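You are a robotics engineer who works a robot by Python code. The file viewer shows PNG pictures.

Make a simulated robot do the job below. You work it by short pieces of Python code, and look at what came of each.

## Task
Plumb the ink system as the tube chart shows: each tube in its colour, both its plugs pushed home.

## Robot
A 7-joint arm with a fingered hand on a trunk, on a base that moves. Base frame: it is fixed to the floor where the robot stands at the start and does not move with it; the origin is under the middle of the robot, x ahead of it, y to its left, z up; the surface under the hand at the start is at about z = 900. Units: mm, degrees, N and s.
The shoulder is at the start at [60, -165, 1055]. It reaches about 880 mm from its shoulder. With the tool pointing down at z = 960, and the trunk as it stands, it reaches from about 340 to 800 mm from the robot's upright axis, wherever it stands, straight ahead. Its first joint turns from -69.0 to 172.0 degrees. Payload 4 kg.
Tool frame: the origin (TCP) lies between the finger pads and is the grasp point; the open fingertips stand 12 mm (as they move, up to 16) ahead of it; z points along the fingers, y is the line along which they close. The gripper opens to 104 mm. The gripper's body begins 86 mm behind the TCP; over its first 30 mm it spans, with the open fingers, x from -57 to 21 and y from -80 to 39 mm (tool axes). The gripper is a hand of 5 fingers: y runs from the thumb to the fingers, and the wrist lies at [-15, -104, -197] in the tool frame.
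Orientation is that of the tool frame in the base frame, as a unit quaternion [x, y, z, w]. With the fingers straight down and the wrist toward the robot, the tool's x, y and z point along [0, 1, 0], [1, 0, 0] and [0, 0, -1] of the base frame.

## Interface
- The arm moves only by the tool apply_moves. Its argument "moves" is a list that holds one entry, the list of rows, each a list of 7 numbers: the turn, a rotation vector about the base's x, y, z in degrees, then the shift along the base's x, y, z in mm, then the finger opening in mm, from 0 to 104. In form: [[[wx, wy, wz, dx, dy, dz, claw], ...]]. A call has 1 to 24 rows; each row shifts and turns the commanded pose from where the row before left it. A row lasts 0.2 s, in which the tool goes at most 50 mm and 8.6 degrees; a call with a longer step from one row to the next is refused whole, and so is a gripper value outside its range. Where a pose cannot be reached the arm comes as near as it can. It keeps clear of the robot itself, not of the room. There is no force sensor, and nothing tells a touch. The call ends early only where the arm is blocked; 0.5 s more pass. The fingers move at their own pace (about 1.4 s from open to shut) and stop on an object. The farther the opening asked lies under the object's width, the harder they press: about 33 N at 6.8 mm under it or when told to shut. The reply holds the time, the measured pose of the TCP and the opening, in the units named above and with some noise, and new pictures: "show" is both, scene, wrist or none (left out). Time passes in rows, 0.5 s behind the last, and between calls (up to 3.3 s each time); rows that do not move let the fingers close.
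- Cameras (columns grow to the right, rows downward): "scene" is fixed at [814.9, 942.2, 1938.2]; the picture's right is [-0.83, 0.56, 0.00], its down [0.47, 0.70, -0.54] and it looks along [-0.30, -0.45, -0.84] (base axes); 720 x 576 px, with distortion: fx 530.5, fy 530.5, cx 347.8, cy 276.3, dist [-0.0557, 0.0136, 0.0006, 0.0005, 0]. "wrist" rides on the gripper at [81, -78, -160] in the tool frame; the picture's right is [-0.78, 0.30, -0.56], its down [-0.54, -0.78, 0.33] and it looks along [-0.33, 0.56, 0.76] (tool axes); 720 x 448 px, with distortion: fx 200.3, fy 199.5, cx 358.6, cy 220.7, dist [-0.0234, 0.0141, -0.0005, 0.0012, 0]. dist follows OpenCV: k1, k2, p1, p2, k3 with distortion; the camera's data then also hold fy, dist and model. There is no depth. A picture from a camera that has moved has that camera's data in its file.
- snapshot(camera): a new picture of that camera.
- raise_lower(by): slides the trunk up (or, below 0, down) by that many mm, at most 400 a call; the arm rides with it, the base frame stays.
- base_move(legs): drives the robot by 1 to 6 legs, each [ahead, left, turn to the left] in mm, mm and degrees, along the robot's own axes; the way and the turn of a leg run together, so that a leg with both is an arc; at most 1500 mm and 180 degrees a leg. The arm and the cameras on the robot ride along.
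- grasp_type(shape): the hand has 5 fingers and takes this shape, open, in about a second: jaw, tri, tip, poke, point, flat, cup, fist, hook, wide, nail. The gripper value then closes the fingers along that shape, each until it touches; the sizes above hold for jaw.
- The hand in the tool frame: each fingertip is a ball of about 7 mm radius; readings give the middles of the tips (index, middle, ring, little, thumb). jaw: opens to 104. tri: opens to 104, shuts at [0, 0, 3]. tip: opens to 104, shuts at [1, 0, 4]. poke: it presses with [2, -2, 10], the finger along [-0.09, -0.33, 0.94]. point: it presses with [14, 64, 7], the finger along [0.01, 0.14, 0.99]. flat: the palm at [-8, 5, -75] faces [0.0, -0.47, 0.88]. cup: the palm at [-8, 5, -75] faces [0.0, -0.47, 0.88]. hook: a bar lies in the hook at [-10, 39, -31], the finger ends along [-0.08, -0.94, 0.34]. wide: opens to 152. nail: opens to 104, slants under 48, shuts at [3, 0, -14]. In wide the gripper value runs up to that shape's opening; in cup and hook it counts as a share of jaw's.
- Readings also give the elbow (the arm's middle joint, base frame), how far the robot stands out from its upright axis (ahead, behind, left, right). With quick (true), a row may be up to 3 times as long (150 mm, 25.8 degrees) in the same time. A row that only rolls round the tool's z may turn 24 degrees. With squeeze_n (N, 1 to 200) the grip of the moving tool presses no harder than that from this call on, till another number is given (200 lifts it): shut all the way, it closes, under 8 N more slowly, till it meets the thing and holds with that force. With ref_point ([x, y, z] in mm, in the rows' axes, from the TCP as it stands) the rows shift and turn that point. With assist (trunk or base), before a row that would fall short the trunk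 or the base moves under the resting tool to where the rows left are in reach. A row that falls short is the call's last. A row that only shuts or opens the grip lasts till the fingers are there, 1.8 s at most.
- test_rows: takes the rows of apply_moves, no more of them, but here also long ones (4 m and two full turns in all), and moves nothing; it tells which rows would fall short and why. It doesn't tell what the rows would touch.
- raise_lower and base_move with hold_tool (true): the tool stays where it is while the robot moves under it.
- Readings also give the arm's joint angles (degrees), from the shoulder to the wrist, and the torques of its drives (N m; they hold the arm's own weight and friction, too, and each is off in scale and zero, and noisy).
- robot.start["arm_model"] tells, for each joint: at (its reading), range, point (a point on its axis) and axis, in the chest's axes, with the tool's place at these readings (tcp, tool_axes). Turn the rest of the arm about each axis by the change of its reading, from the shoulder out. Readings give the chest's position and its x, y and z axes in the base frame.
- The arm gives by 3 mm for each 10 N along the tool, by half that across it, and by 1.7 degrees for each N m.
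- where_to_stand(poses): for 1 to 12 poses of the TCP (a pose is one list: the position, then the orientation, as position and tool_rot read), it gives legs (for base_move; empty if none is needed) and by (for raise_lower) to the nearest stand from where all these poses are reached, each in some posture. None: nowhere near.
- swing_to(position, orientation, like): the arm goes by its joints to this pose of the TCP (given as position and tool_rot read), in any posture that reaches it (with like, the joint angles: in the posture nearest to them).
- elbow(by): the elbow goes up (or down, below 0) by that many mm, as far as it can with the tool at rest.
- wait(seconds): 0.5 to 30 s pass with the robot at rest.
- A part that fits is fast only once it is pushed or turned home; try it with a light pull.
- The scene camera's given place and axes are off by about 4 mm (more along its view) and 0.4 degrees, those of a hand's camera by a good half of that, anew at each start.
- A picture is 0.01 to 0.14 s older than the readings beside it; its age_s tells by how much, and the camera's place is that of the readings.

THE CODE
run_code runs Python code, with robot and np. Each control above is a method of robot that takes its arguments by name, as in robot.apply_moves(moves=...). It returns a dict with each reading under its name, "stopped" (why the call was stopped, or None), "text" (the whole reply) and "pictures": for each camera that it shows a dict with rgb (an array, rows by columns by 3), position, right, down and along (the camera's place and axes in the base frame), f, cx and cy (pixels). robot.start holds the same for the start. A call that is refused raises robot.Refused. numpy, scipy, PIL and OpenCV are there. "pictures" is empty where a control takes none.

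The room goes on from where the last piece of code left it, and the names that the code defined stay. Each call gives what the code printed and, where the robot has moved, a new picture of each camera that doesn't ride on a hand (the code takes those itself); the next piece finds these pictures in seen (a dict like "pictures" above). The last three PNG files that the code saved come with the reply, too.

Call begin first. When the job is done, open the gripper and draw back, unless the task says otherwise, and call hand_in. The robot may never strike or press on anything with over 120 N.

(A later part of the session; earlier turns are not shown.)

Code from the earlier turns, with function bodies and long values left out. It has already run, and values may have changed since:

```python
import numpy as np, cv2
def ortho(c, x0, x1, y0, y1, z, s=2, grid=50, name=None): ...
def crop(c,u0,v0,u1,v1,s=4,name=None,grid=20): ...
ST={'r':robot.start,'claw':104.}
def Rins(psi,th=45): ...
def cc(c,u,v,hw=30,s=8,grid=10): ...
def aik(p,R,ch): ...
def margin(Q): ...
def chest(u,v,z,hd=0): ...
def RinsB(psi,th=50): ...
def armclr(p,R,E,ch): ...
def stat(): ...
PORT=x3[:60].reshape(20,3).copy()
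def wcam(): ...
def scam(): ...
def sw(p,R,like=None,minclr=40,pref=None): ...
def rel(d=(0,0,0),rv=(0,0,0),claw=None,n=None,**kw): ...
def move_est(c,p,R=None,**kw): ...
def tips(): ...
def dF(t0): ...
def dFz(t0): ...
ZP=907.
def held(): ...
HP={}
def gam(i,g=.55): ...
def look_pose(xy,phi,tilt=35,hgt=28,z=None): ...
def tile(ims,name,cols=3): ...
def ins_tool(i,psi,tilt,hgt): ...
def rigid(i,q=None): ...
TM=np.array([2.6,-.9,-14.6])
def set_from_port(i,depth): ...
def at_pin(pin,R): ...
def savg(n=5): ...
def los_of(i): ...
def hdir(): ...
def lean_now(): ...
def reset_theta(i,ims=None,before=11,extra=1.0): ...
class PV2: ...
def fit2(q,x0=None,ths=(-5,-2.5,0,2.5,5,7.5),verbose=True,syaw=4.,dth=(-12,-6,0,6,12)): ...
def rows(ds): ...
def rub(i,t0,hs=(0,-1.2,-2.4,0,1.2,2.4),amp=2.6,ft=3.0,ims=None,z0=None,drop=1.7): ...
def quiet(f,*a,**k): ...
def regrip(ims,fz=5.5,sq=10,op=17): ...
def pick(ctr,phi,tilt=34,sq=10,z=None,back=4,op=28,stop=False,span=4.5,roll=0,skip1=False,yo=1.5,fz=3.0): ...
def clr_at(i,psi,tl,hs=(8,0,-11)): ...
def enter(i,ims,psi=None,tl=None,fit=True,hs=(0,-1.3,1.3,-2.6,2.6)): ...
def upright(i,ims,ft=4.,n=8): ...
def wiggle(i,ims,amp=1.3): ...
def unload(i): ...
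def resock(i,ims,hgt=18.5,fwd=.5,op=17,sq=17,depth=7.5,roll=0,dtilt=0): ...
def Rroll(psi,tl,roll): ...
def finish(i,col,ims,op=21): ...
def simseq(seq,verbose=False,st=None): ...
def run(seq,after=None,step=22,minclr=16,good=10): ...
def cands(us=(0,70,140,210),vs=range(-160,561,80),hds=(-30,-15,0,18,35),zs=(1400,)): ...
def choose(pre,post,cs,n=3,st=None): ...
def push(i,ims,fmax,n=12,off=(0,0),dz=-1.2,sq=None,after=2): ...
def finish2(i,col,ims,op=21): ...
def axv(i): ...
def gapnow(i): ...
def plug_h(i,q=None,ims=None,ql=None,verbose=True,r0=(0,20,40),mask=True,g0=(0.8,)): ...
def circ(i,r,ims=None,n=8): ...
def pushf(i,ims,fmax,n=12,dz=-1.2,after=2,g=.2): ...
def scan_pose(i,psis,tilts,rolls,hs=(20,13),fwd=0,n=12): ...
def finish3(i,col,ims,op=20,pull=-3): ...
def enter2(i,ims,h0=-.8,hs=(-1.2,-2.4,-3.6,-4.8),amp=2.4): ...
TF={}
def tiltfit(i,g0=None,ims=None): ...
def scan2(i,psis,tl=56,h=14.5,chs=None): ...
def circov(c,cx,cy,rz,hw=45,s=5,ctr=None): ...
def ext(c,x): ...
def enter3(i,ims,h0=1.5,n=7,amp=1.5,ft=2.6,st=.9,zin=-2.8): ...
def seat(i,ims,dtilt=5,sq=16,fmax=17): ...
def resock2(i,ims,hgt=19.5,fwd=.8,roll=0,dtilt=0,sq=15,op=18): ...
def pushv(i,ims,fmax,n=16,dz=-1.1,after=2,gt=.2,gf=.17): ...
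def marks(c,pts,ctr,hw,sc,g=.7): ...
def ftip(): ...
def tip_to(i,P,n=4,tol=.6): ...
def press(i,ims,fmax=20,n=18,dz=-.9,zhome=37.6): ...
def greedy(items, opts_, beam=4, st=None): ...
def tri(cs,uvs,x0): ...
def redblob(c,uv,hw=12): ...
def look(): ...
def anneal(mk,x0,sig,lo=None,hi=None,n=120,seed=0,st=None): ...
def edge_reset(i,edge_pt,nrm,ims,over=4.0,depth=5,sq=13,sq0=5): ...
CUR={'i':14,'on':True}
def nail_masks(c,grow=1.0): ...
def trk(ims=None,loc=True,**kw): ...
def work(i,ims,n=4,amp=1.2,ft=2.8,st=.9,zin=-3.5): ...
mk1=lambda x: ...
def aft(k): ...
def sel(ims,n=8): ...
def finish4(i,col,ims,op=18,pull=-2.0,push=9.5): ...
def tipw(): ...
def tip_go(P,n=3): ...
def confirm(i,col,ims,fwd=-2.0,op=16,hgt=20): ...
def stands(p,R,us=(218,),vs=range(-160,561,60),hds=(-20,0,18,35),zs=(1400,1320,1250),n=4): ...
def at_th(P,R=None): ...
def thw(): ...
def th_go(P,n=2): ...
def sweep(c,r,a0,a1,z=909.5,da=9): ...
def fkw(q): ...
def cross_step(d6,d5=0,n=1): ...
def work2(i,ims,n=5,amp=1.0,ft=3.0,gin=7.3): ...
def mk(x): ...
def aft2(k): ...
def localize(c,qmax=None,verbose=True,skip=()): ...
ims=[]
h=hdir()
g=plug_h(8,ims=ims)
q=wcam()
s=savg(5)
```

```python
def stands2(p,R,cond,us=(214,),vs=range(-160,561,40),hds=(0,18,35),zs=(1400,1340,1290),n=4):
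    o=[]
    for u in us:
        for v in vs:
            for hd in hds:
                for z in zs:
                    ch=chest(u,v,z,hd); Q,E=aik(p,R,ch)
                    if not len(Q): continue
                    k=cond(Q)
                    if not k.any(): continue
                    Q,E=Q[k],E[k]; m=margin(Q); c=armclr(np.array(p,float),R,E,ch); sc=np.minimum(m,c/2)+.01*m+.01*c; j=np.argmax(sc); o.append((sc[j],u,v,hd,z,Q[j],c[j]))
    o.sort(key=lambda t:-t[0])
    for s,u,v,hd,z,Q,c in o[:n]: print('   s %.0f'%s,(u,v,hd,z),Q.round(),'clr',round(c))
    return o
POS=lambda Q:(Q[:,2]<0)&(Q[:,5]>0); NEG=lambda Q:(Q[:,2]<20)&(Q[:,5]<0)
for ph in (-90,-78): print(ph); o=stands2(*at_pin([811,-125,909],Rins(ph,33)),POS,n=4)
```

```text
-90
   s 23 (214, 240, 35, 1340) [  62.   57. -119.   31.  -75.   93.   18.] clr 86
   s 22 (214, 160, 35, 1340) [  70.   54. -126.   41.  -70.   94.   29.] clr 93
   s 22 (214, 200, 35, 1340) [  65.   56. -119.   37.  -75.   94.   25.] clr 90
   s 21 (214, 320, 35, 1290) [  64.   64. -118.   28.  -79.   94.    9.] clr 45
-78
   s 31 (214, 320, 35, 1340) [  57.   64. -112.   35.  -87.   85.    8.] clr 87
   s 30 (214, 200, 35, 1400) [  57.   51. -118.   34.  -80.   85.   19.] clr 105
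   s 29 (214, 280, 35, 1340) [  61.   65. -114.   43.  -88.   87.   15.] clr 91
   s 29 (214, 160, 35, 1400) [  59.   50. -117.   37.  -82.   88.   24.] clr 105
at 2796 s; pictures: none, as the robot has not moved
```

```python
ST['claw']=40; CUR.update(i=-1,col='red')
seq=[at_pin([680,110,1110],RinsB(12,52)),at_pin([750,150,1150],RinsB(15,50)),('b',205,120,32,1400)]
print(simseq(seq,verbose=True)[0]); ok=run(seq)
ok=ok and sw(*at_pin([750,150,1150],RinsB(55,37)),like=np.array([70,75,-90,99,-45,46,52.]),minclr=60)
Rr=Rins(-90,33); lp=look_pose([811,-128],-90,33)
def mk(x): return [at_pin([x[0],x[1],x[2]],RinsB(x[3],x[4])),('b',214,x[5],35,x[6]),at_pin([x[7],-110,x[8]],Rins(x[9],x[10])),lp,at_pin([811,-125,909],Rr)]
XA=anneal(mk,[770,20,1120,70,15,200,1340,795,990,-90,25],[15,20,15,8,8,25,15,10,15,6,6],[700,-80,1090,40,-20,100,1300,740,960,-110,0],[830,120,1180,110,50,300,1400,815,1050,-70,35]); simseq(mk(XA),verbose=True)[0]
```

```text
[ 680.  110. 1110.] q[ 67.  49. -95. 120.   7. -45.  10.] clr 64 fing 69 marg 22 j6 45 err 0.0 score 23.1
   [ 750.  150. 1150.] q[ 81.  43. -99. 106.  28. -33.  -0.] clr 94 fing 104 marg 28 j6 33 err 0.0 score 23.4
   ('b', 205, 120, 32, 1400) q[  81.   89. -105.  127.   33.  -16.  -16.] clr 144 fing 0 marg 17 j6 16 err 0.0 score 22.1
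22.52954135629443
t 2805.8 tcp [ 763.45  151.74 1141.6 ] q [  78.   90. -102.  128.   33.  -17.  -16.] elb [ 543. -264. 1387.] open 40.8 clr [144. 140.] chest [ 210.  119. 1398.]
swing to [ 83.  81. -97. 103. -45.  52.  53.] clr [144. 140.]
t 2808.9 tcp [ 755.   158.5 1138.8] q [  95.   81. -110.  104.  -42.   52.   53.] elb [ 583. -227. 1385.] open 41.0 clr [177. 148.] chest [ 209.  119. 1388.]
score 23.5 [770.0, 12.0, 1118.0, 70.0, 20.0, 164.0, 1354.0, 815.0, 968.0, -89.0, 11.0] 14
   [ 770.   12. 1118.] q[  95.   79. -112.   81.  -46.   85.   38.] clr 178 fing 113 marg 30 j6 60 err 0.0 score 23.4
   ('b', 214, np.float64(163.50646230114398), 35, np.float64(1354.318490327359)) q[  99.   90. -109.   84.  -49.   93.   39.] clr 136 fing 0 marg 22 j6 85 err 0.0 score 23.3
   [ 815. -110.  968.] q[  80.   66. -123.   51.  -65.   94.   16.] clr 121 fing 60 marg 19 j6 94 err 0.0 score 23.3
   [ 824. -124.  935.] q[  71.   52. -128.   37.  -69.   95.   26.] clr 80 fing 28 marg 19 j6 94 err 0.1 score 23.2
   [ 811. -125.  909.] q[  67.   51. -128.   36.  -68.   92.   27.] clr 54 fing 2 marg 19 j6 92 err 0.0 score 23.0
at 2809 s; pictures: scene
```

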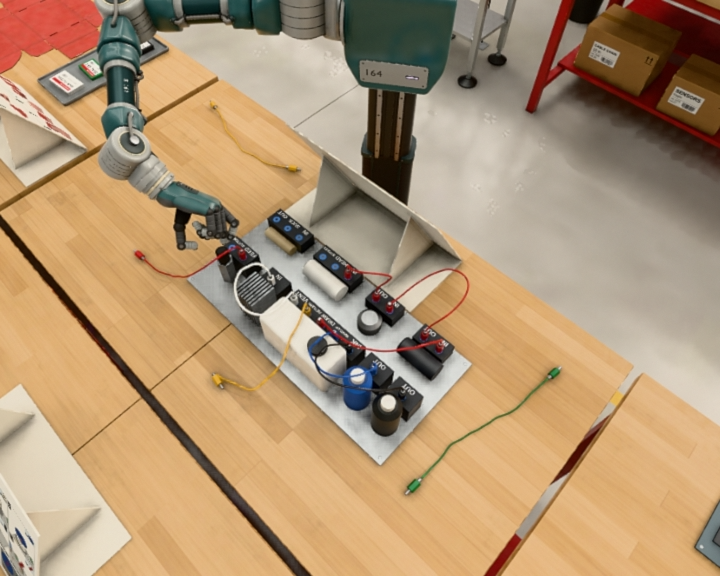

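```python
ok=run(mk(XA)[:-1]); rel()
ok=ok and pick(np.array([811,-128,ZP]),-90,tilt=33,roll=0,yo=0,fz=4.5,back=3.5); print(ok); stat()
```

```text
t 2818.8 tcp [ 824.41 -128.68  920.6 ] q [  71.   55. -123.   43.  -74.   96.   30.] elb [ 673.  -49. 1274.] open 41.0 clr [79. 27.] chest [ 223.  158. 1354.]
fit1 [ 814.88 -125.94  -87.38    3.21] 9.6
fit2 [ 813.7  -125.86  -86.63    3.23] 8.5
touch [-0.2  0.6 -0.5  0.6  1.7  2.7  5.9] pin [ 813.99 -122.06  906.7 ]
fit3 [ 815.01 -126.05  -91.27    5.17] 8.2 in tool [  6.06  -1.22 -12.67]
(11.1, [2.2, 11.8, -14.1], [3.0, -14.4, -15.1])
(9.5, [4.6, 10.5, -14.1], [1.8, -15.2, -14.5])
  fit2 [(63, -5.0, 54), (57, -2.5, 53), (53, 0.0, 55), (48, 2.5, 60), (45, 5.0, 68), (41, 7.5, 81)]
  grip: along 3.4 shallow 0.6 theta 56.5 yaw -1.9 off flats 22
     tip [24.08 -3.07  0.27]
True
t 2829.9 tcp [ 813.54 -128.77  904.9 ] q [  70.   56. -123.   47.  -76.   93.   31.] elb [ 671.  -56. 1273.] open 9.5 clr [65. 13.] chest [ 224.  159. 1355.]
at 2830 s; pictures: scene, pk.png
```

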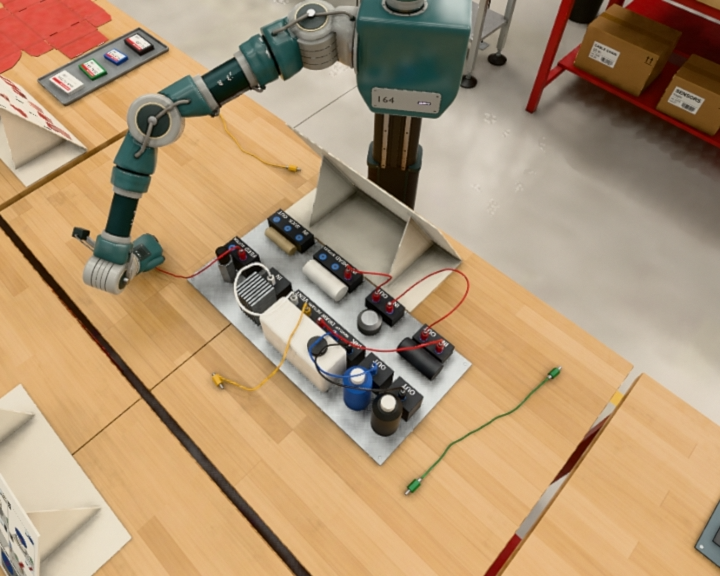

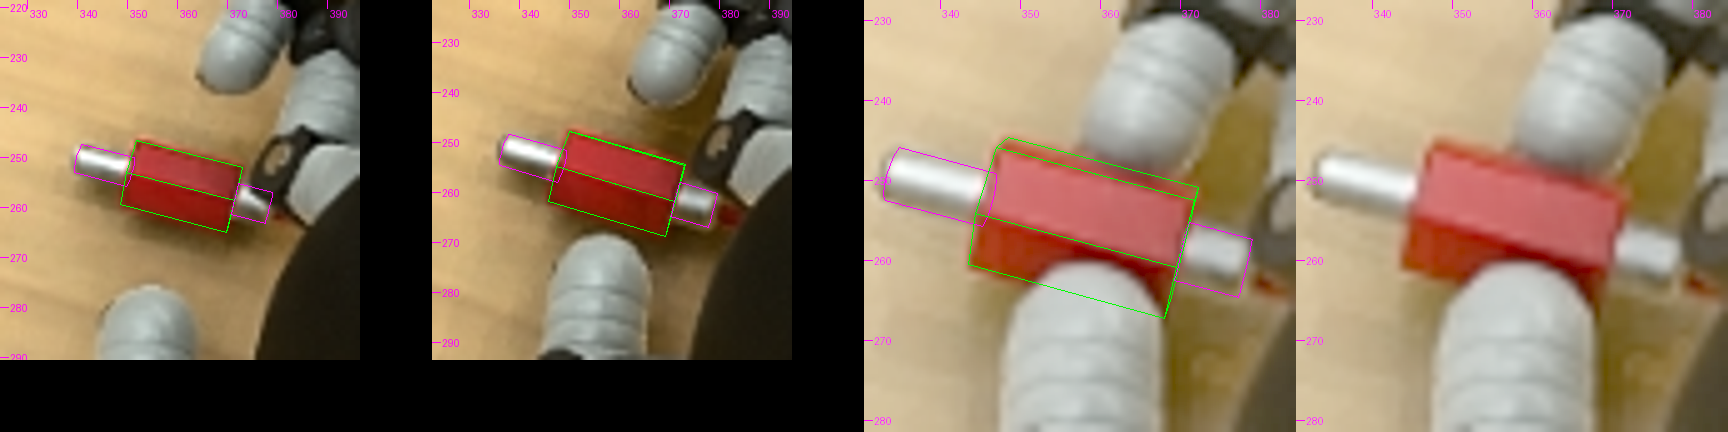

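```python
rel(claw=0,squeeze_n=12,n=2); CUR.update(i=15,col='red')
scan_pose(15,[66,72,78,84,90],[56,60],[0],hs=(24,14),fwd=1,n=6)
R15=RinsB(78,56)
def mk(x): return [at_pin([812,-118,960],Rins(-90,20)),at_pin([800,-100,1060],RinsB(x[0],x[1])),at_pin([770,-20,1190],RinsB(x[2],x[3])),('b',x[4],x[5],x[6],1400),at_pin([690,140,1240],RinsB(x[7],x[8])),at_pin([615,285,1150],RinsB(x[9],54)),at_pin([545,275,1050],R15),at_pin([529,256,1000],R15),at_pin([529,256,954],RinsB(78,59))]
XB=anneal(mk,[90,20,85,50,60,0,35,80,55,78],[8,8,8,8,30,30,5,8,6,6],[70,-10,60,20,-60,-165,10,50,30,55],[120,55,120,70,212,200,36,110,70,100],n=200); seq=mk(XB); s,_=simseq(seq,verbose=True)
```

```text
6.0 78 56 0 [4, 4, 9, 27, 27, 27, 24, 42, 53, 51, 71, 48, 6, 22, 24, 34, 38] 23.0 88.0
6.0 84 56 0 [4, 4, 9, 26, 26, 27, 24, 43, 54, 51, 71, 48, 6, 22, 24, 34, 38] 23.0 92.0
5.5 84 60 0 [4, 4, 8, 25, 23, 26, 23, 43, 56, 53, 69, 45, 6, 20, 21, 30, 35] 20.0 89.0
4.7 72 56 0 [4, 4, 8, 27, 28, 27, 24, 40, 51, 51, 70, 48, 6, 22, 24, 35, 38] 14.0 81.0
3.8 66 56 0 [4, 4, 8, 27, 29, 27, 24, 38, 50, 50, 68, 49, 6, 22, 24, 35, 38] 12.0 74.0
3.7 78 60 0 [4, 4, 8, 26, 25, 26, 23, 43, 55, 53, 69, 46, 6, 20, 21, 31, 35] 11.0 83.0
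score 11.0 [70.0, 55.0, 66.0, 38.0, 64.0, 14.0, 36.0, 60.0, 50.0, 55.0] 199
   [ 812. -118.  960.] q[  76.   64. -119.   52.  -72.   95.   25.] clr 91 fing 32 marg 20 j6 94 err 0.0 score 23.3
   [ 800. -100. 1060.] q[  69.   87. -111.   50.  -12.  100.  -20.] clr 121 fing 61 marg 15 j6 93 err 0.0 score 19.2
   [ 770.  -20. 1190.] q[ 84. 100. -87.  85. -38.  94.  31.] clr 137 fing 163 marg 19 j6 93 err 0.1 score 23.2
   ('b', np.float64(64.33243944612184), np.float64(14.326316454095666), np.float64(36.0), 1400) q[ 82.  64. -89.  46. -39.  93.  27.] clr 141 fing 0 marg 21 j6 91 err 0.1 score 23.2
   [ 690.  140. 1240.] q[ 83.  70. -86.  86. -38.  57.  45.] clr 207 fing 189 marg 27 j6 57 err 0.0 score 23.3
   [ 615.  285. 1150.] q[ 77.  56. -94.  95. -47.  24.  54.] clr 110 fing 147 marg 49 j6 24 err 0.0 score 23.5
   [ 545.  275. 1050.] q[ 58.  50. -83.  86. -38.  43.  22.] clr 76 fing 78 marg 51 j6 29 err 0.0 score 23.5
   [ 529.  256. 1000.] q[ 51.  50. -82.  84. -37.  42.  14.] clr 68 fing 39 marg 59 j6 42 err 0.0 score 23.6
   [529. 256. 954.] q[ 44.  46. -79.  76. -33.  44.   3.] clr 21 fing 2 marg 68 j6 44 err 0.0 score 10.6
at 2831 s; pictures: scene
```

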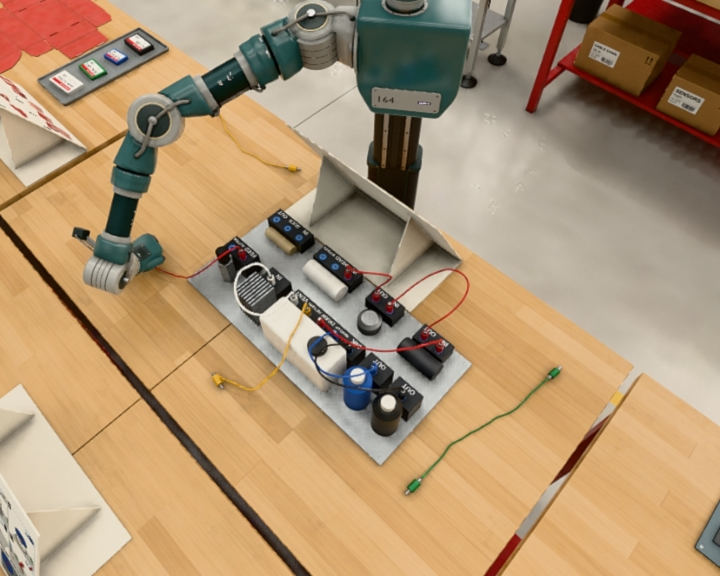

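```python
R15=RinsB(84,56); XB[[0,1]]=[78,40]; XB[7]=68; XB[9]=68; seq=mk(XB)[:-1]; s,_=simseq(seq+[at_pin([529,256,954],RinsB(84,59))],verbose=True); ims=[]
def aft2(k):
    ims.append(gam(cc(wcam(),355,254,30,5),.7))
    if k in (4,5,6): ims.append(crop(scam(),190,170,400,330,2))
    return held()
if s>10: ok=run(seq,aft2,step=16); trk(ims); print(rigid(15),lean_now()); tile(ims,'pk.png',5)
```

```text
[ 812. -118.  960.] q[  76.   64. -119.   52.  -72.   95.   25.] clr 91 fing 32 marg 20 j6 94 err 0.0 score 23.3
   [ 800. -100. 1060.] q[  77.   85. -108.   52.  -32.  102.   -9.] clr 121 fing 63 marg 13 j6 95 err 0.0 score 17.0
   [ 770.  -20. 1190.] q[ 90. 100. -92.  85. -39.  94.  32.] clr 135 fing 165 marg 15 j6 94 err 0.0 score 19.2
   ('b', np.float64(64.33243944612184), np.float64(14.326316454095666), np.float64(36.0), 1400) q[ 86.  64. -95.  46. -35.  93.  26.] clr 140 fing 0 marg 20 j6 90 err 0.1 score 23.2
   [ 690.  140. 1240.] q[ 87.  67. -91.  79. -32.  66.  37.] clr 206 fing 189 marg 27 j6 66 err 0.0 score 23.4
   [ 615.  285. 1150.] q[ 77.  53. -93.  86. -34.  41.  35.] clr 111 fing 145 marg 53 j6 41 err 0.0 score 23.6
   [ 545.  275. 1050.] q[ 64.  48. -91.  81. -31.  49.  14.] clr 78 fing 78 marg 55 j6 42 err 0.0 score 23.6
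   [ 529.  256. 1000.] q[ 58.  48. -91.  80. -30.  48.   8.] clr 54 fing 40 marg 56 j6 48 err 0.0 score 23.4
   [529. 256. 954.] q[ 51.  44. -87.  71. -27.  50.  -2.] clr 29 fing 2 marg 60 j6 50 err 0.1 score 14.5
t 2855.4 tcp [532.03 268.12 992.5 ] q [ 56.  50. -89.  83. -33.  46.  10.] elb [ 518. -161. 1270.] open 9.6 clr [56. 41.] chest [  73.   18. 1399.]
  fit2 [(63, -5.0, 98), (59, -2.5, 99), (55, 0.0, 104), (51, 2.5, 112), (48, 5.0, 119), (47, 7.5, 121)]
  grip: along 3.6 shallow 2.3 theta 59.8 yaw -2.7 off flats 23
     tip [24.15 -3.05  0.6 ]
[ 4.37 -1.76 32.46] 3.9297106889328837
at 2855 s; pictures: scene, pk.png
```

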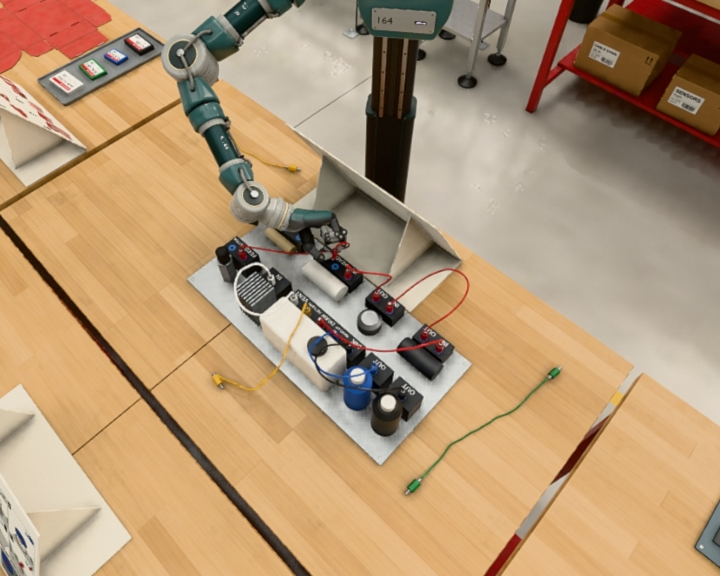

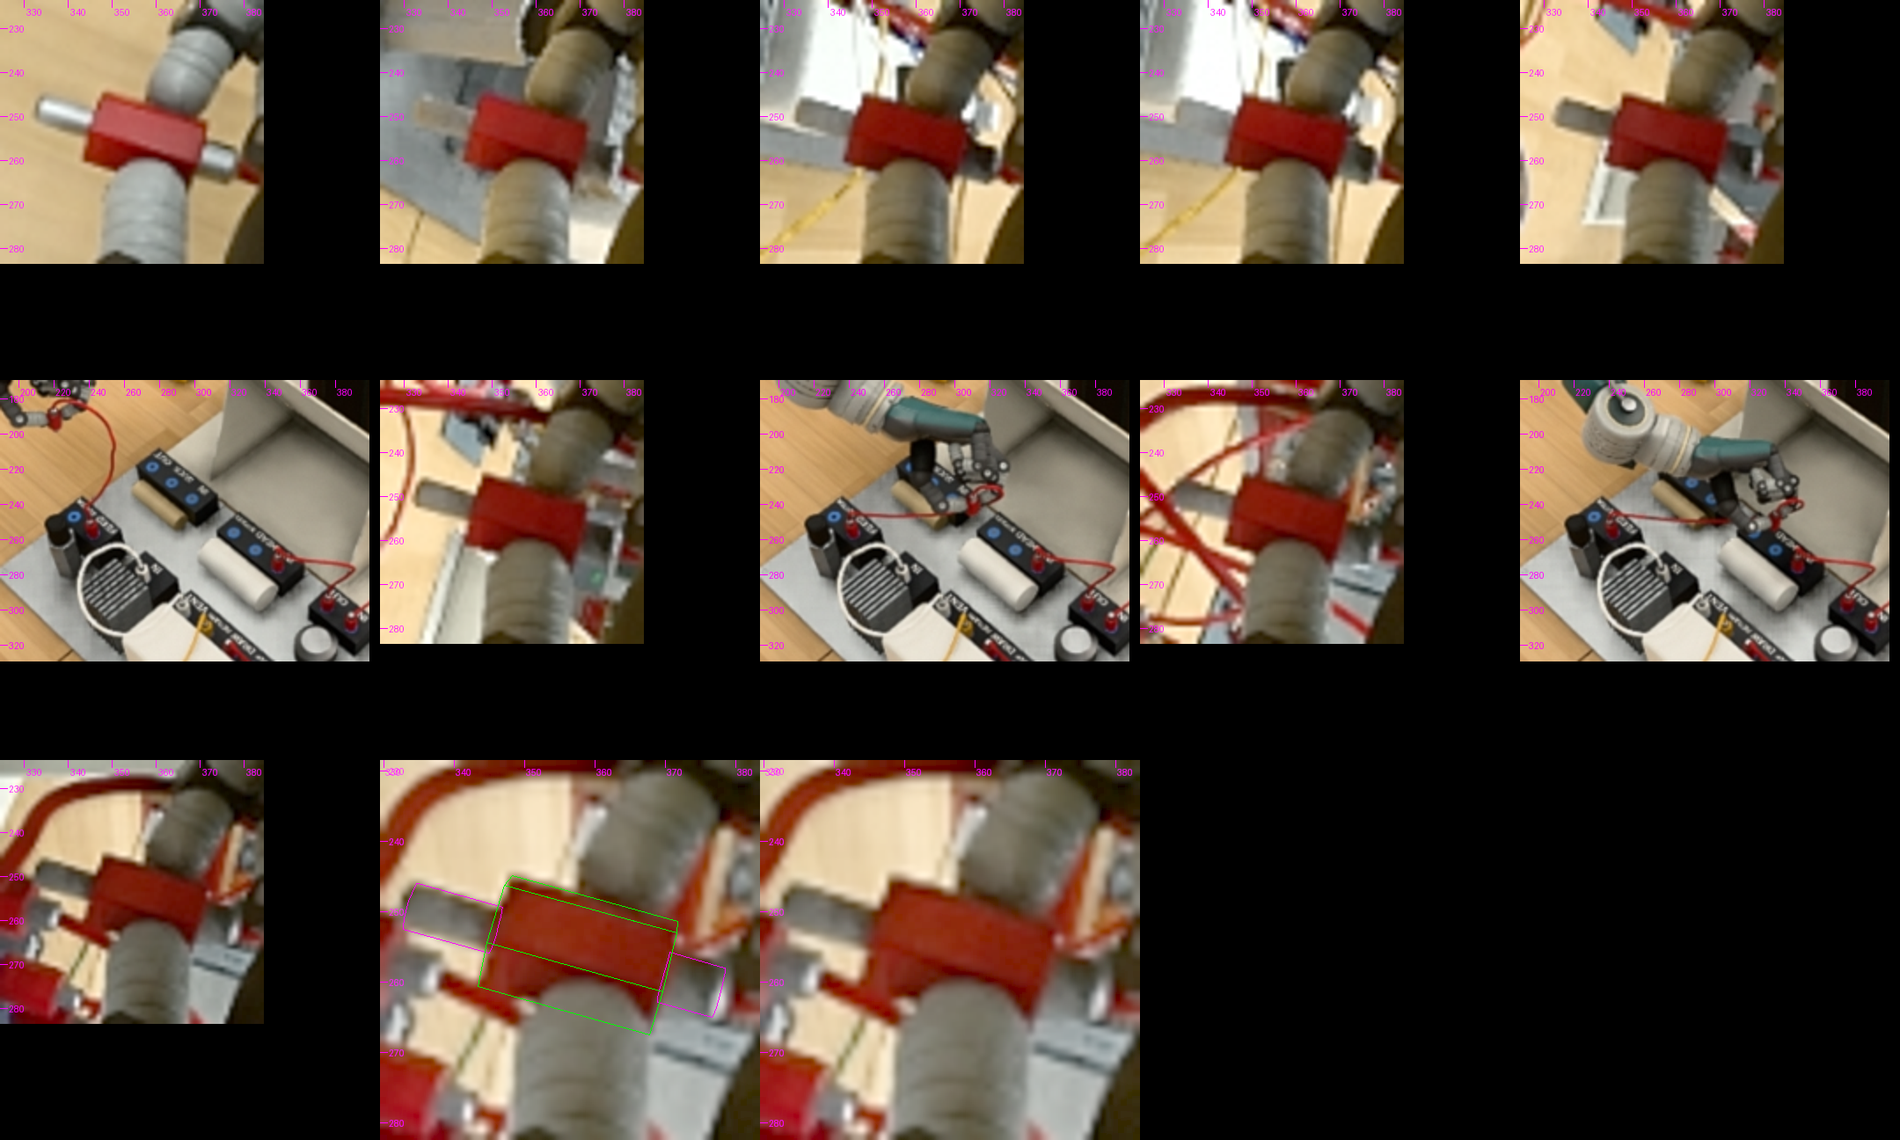

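```python
q=wcam(); s=savg(5); tile([gam(cc(q,330,265,90,5),.7),crop(s,230,200,380,300,6)],'pk.png',2)
```

```text
at 2855 s; pictures: pk.png
```

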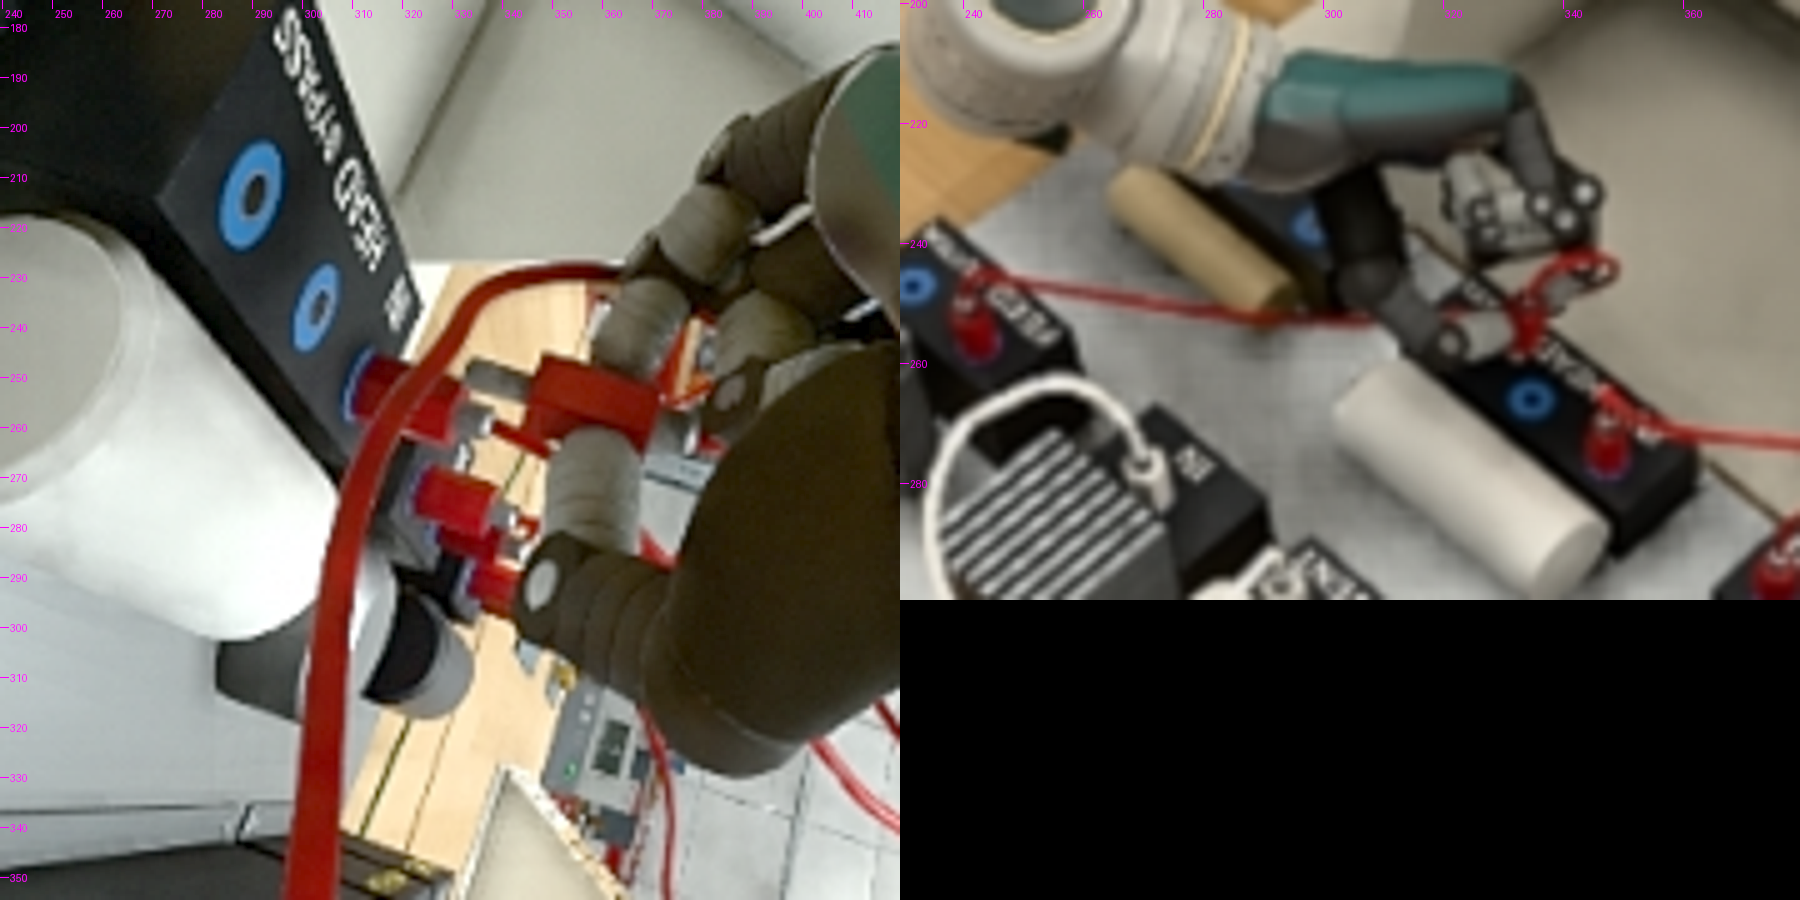

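```python
def mk(x): return [at_pin([560,260,1090],RinsB(80,55)),at_pin([640,200,1230],RinsB(72,52)),at_pin([700,60,1260],RinsB(x[0],x[1])),at_pin([640,-20,1230],RinsB(x[2],x[3])),at_pin([565,30,1200],RinsB(x[4],x[5])),at_pin([545,150,1170],RinsB(x[6],x[7])),at_pin([532,245,1070],RinsB(76,56)),at_pin([529,256,1000],R15)]
XB=anneal(mk,[70,50,62,50,58,50,62,52],[6,6,6,6,6,6,6,6],[50,35,45,35,45,35,45,35],[95,65,90,65,80,65,80,65],n=150); seq=mk(XB); s,_=simseq(seq,verbose=True)
```

```text
score 20.1 [81.0, 64.0, 46.0, 65.0, 49.0, 35.0, 80.0, 37.0] 149
   [ 560.  260. 1090.] q[ 67.  55. -89.  89. -34.  47.  22.] clr 74 fing 63 marg 55 j6 47 err 0.0 score 23.6
   [ 640.  200. 1230.] q[ 83.  65. -88.  89. -35.  58.  40.] clr 79 fing 127 marg 53 j6 48 err 0.0 score 23.6
   [ 700.   60. 1260.] q[ 79.  73. -82.  69. -22.  87.  13.] clr 168 fing 225 marg 28 j6 62 err 0.0 score 23.4
   [ 640.  -20. 1230.] q[ 71. 105. -89. 108. -11.  44.  10.] clr 158 fing 229 marg 36 j6 44 err 0.0 score 23.4
   [ 565.   30. 1200.] q[ 56.  98. -67. 119. -47.  48.  66.] clr 85 fing 217 marg 25 j6 43 err 0.0 score 23.3
   [ 545.  150. 1170.] q[ 60.  69. -65. 104. -54.  68.  56.] clr 49 fing 191 marg 27 j6 52 err 0.0 score 23.1
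   [ 532.  245. 1070.] q[ 44.  56. -65.  97. -52.  45.  33.] clr 41 fing 104 marg 40 j6 45 err 0.0 score 19.6
   [ 529.  256. 1000.] q[ 41.  47. -65.  82. -51.  54.  19.] clr 54 fing 40 marg 54 j6 49 err 0.0 score 23.4
at 2855 s; pictures: none, as the robot has not moved
```

```python
XB=np.array([75,60,52,60,52,45,68,45.]); seq=mk(XB); seq[5]=at_pin([562,150,1165],RinsB(68,45)); seq[6]=at_pin([540,250,1065],RinsB(78,55)); s,_=simseq(seq,verbose=True); ims=[]
def aft2(k):
    if k>=2: ims.append(crop(scam(),170,110,400,330,2))
    return held()
if s>14: ok=run(seq,aft2,step=16); trk(ims); print(rigid(15),lean_now()); ims.append(gam(cc(wcam(),330,265,110,2),.7)); tile(ims,'pk.png',5)
```

```text
[ 560.  260. 1090.] q[ 67.  55. -89.  89. -34.  47.  22.] clr 74 fing 63 marg 55 j6 47 err 0.0 score 23.6
   [ 640.  200. 1230.] q[ 83.  65. -88.  89. -35.  58.  40.] clr 79 fing 127 marg 53 j6 48 err 0.0 score 23.6
   [ 700.   60. 1260.] q[ 80.  75. -83.  75. -25.  81.  20.] clr 168 fing 225 marg 34 j6 62 err 0.0 score 23.4
   [ 640.  -20. 1230.] q[ 74. 102. -88. 104. -19.  53.  19.] clr 159 fing 229 marg 40 j6 53 err 0.0 score 23.5
   [ 565.   30. 1200.] q[ 67. 100. -81. 119. -39.  44.  48.] clr 80 fing 216 marg 25 j6 44 err 0.0 score 23.3
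   [ 562.  150. 1165.] q[ 67.  76. -80. 109. -47.  49.  50.] clr 61 fing 179 marg 26 j6 44 err 0.0 score 23.2
   [ 540.  250. 1065.] q[ 56.  56. -80.  93. -42.  44.  26.] clr 55 fing 98 marg 37 j6 43 err 0.0 score 23.2
   [ 529.  256. 1000.] q[ 50.  49. -79.  82. -40.  50.  14.] clr 54 fing 40 marg 56 j6 46 err 0.0 score 23.4
t 2875.7 tcp [528.77 269.13 993.  ] q [ 48.  48. -77.  82. -43.  50.  15.] elb [ 502. -165. 1244.] open 9.3 clr [56. 41.] chest [  74.   18. 1402.]
  fit2 [(65, -5.0, 84), (62, -2.5, 91), (61, 0.0, 100), (56, 2.5, 103), (52, 5.0, 109), (47, 7.5, 114)]
  grip: along 4.0 shallow 3.5 theta 64.5 yaw -4.4 off flats 25
     tip [25.1  -3.7   0.16]
[ 2.82 -2.03 30.88] 8.49962269527979
at 2876 s; pictures: scene, pk.png
```

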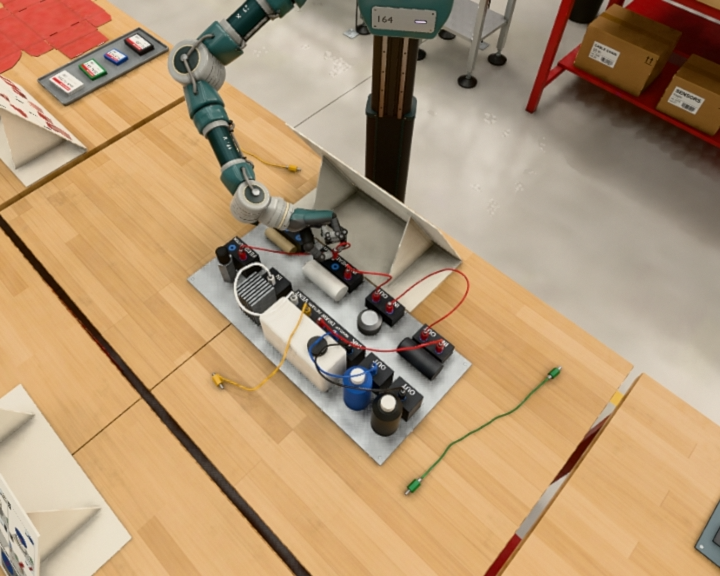

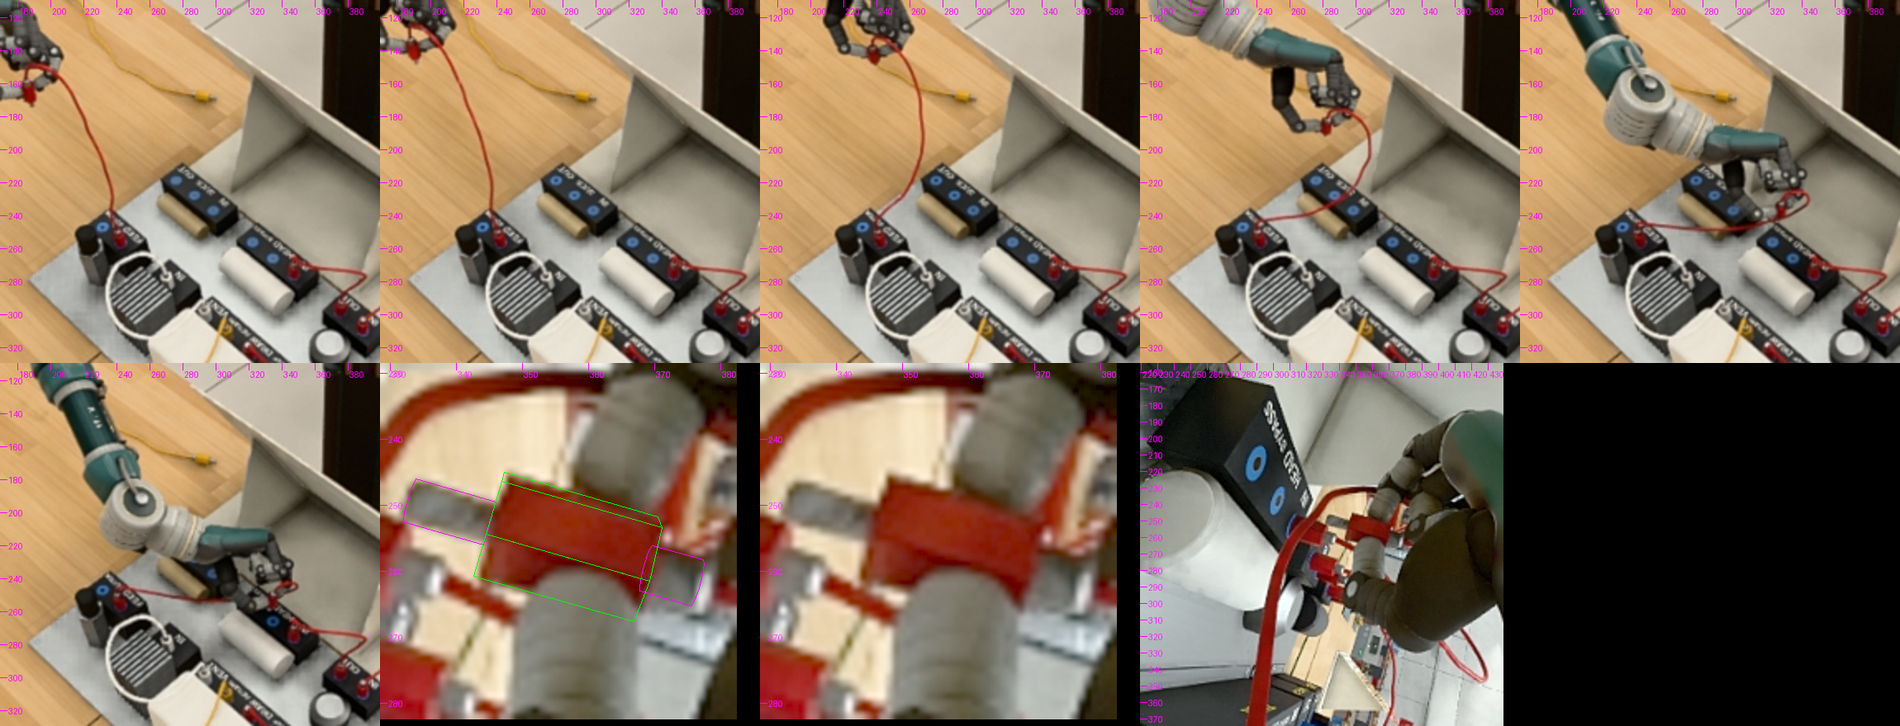

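```python
ims=[]
p,R=ins_tool(15,84,57,20); move_est(wcam(),p,R); rel(); ims.append(gam(cc(wcam(),335,255,55,4),.7))
p,R=ins_tool(15,84,58,9); move_est(wcam(),p,R); rel(); ims.append(gam(cc(wcam(),335,255,55,4),.7)); trk(ims); print(rigid(15),lean_now(),tips()); ims.append(crop(savg(3),270,210,380,300,4)); tile(ims,'pk.png',3)
```

```text
fit2 [(64, -5.0, 84), (60, -2.5, 89), (55, 0.0, 94), (52, 2.5, 101), (48, 5.0, 111), (46, 7.5, 117)]
  grip: along 3.8 shallow 3.4 theta 62.7 yaw -3.9 off flats 25
     tip [24.58 -3.54  0.63]
[-0.88 -0.26  9.5 ] 4.545826875585267 (9.3, [2.9, 10.7, -13.0], [3.0, -14.1, -14.7])
at 2878 s; pictures: scene, pk.png
```

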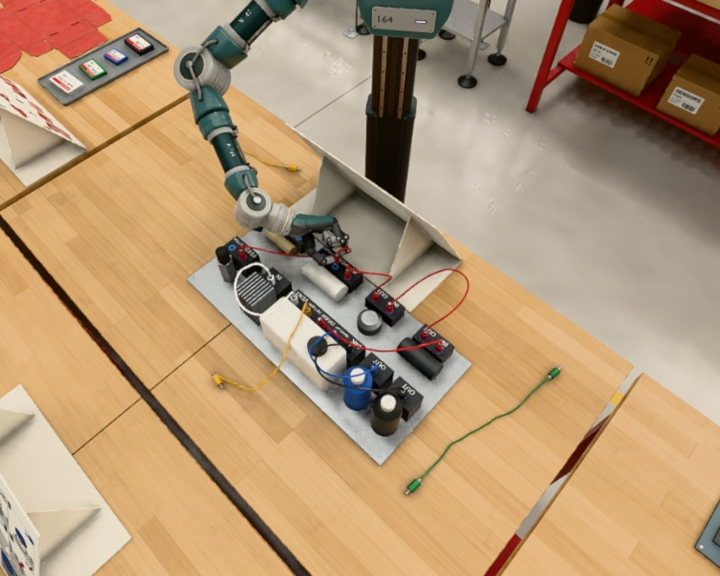

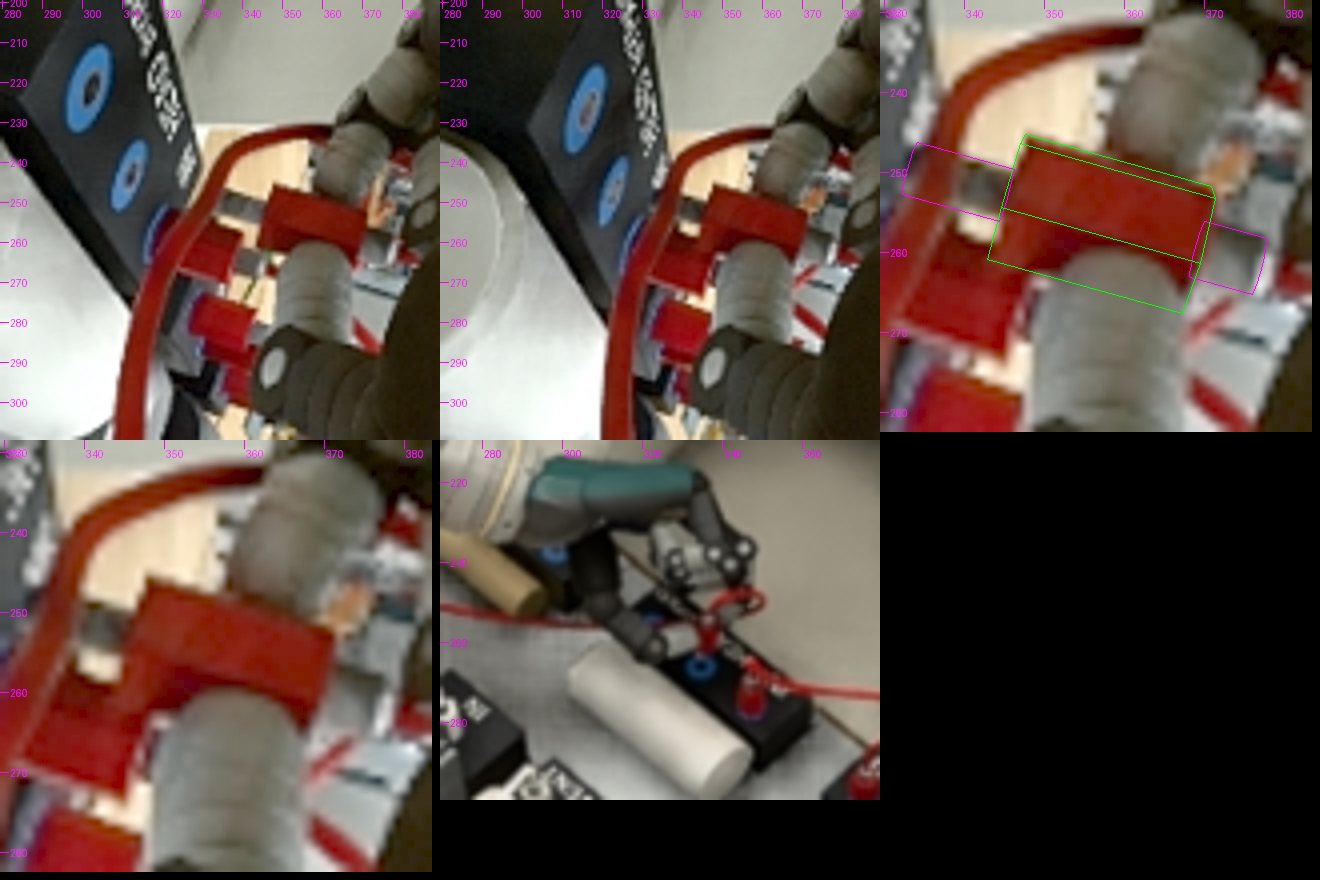

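```python
ims=[]; ok=enter3(15,ims,h0=0.8,n=4,amp=1.2); print(ok,tips(),dF(HP['t0']).round(1)); x,e=tiltfit(15,8.5,ims); print(x.round(1),e); tile(ims,'pk.png',4)
```

```text
[0.29 1.38 7.72] lean 4.5
  peck: contact los 0.9 perp -0.6 z -1.9 | end z -2.6 F 3.2
  h 0.0 y 0.2 z -2.5 F 3.1
  h -0.2 y -0.3 z -2.5 F 2.6
  h -1.2 y -0.4 z -2.9 F 2.4
True (6.3, [4.2, 9.6, -12.4], [2.3, -14.3, -13.2]) [0.7 3.2 0.5]
[ 8.9 -0.1  4.7 46.2 -0. ] 86.57070912655196
at 2888 s; pictures: scene, pk.png
```

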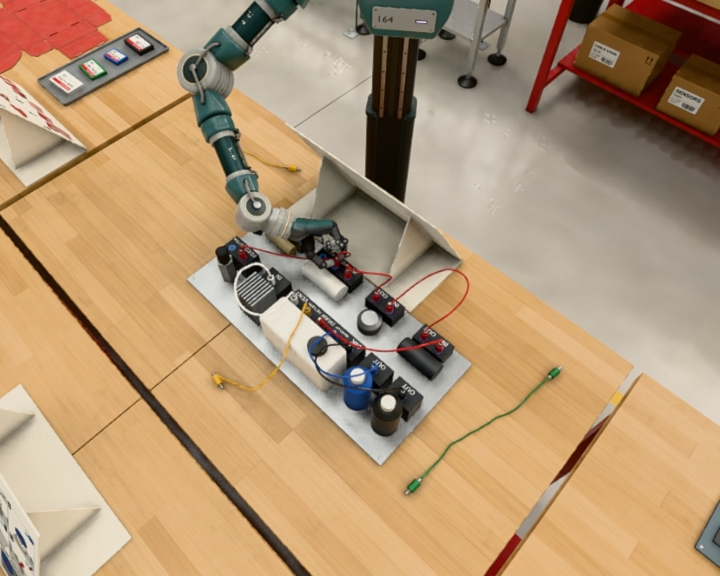

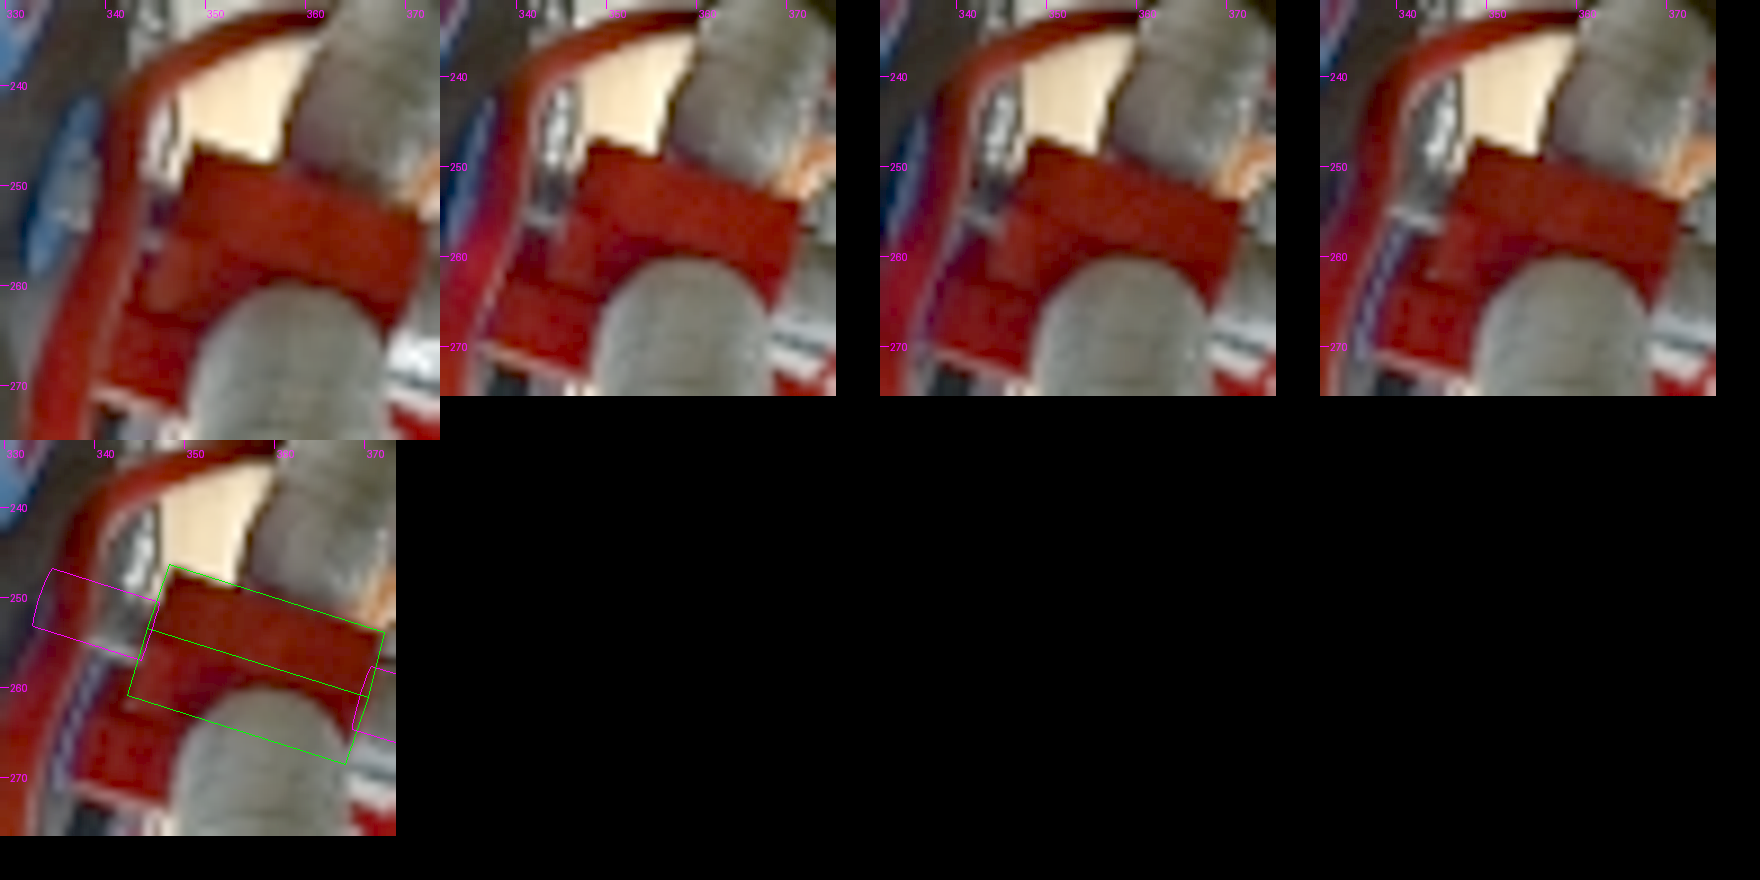

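```python
def sink(i,ims,n=10,gin=5.7,flim=7.5,bias=0.):
    t0=HP['t0']; l=los_of(i)
    for k in range(n):
        F=dF(t0); f=dFz(t0); x=TF[i]; m=np.clip(F*.2,-.7,.7)*[1,1,0]-np.clip(x[1]*.12,-.5,.5)*HP['pe']-bias*l; rel([m[0],m[1],-.9 if f<5.5 else -.4]); d=rigid(i); x,e=tiltfit(i,ims=ims)
        print('  ',dF(t0).round(1),round(dFz(t0),1),'z %.1f'%d[2],x.round(1),round(e),tips(),(HP['p']+HP['R']@TM-PORT[i]).round(1))
        if x[0]<gin or dFz(t0)>flim or ST['r']['fingertips'][0][0]>7.5 or ST['r']['opening']<5: break
    return x[0]
ims=[]; sink(15,ims,bias=.3); tile(sel(ims),'pk.png',4)
```

```text
[0.1 2.3 3.3] 4.6 z -3.1 [ 8.6  0.6  7.2 48.  -0.1] 94 (6.4, [4.2, 9.6, -12.4], [2.3, -14.3, -13.2]) [-2.6 -1.8 23.6]
   [0.3 1.7 4.2] 5.2 z -3.4 [ 8.3  0.9  7.4 45.4 -0.2] 87 (6.4, [4.2, 9.6, -12.4], [2.3, -14.3, -13.2]) [-2.7 -1.7 23.3]
   [-0.1  1.9  5.3] 6.3 z -3.9 [ 8.6  0.3  8.4 42.  -0.2] 90 (6.4, [4.2, 9.6, -12.4], [0.8, -14.1, -15.0]) [-3.  -1.3 22.8]
   [-1.2  2.   5.6] 6.6 z -3.8 [ 8.6  0.6  7.9 43.9 -0.2] 87 (6.4, [4.2, 9.6, -12.4], [0.8, -14.1, -15.0]) [-2.9 -1.5 22.9]
   [-0.9  1.9  6.4] 7.5 z -4.1 [ 8.6  0.4  6.9 50.1 -0.1] 85 (6.4, [4.2, 9.6, -12.4], [0.8, -14.1, -15.0]) [-2.6 -1.6 22.6]
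   [-0.1  0.4  8.4] 8.6 z -4.2 [ 8.6  0.3  6.9 50.2 -0.1] 81 (6.4, [4.2, 9.6, -12.4], [0.8, -14.1, -15.0]) [-2.6 -1.6 22.5]
at 2890 s; pictures: scene, pk.png
```

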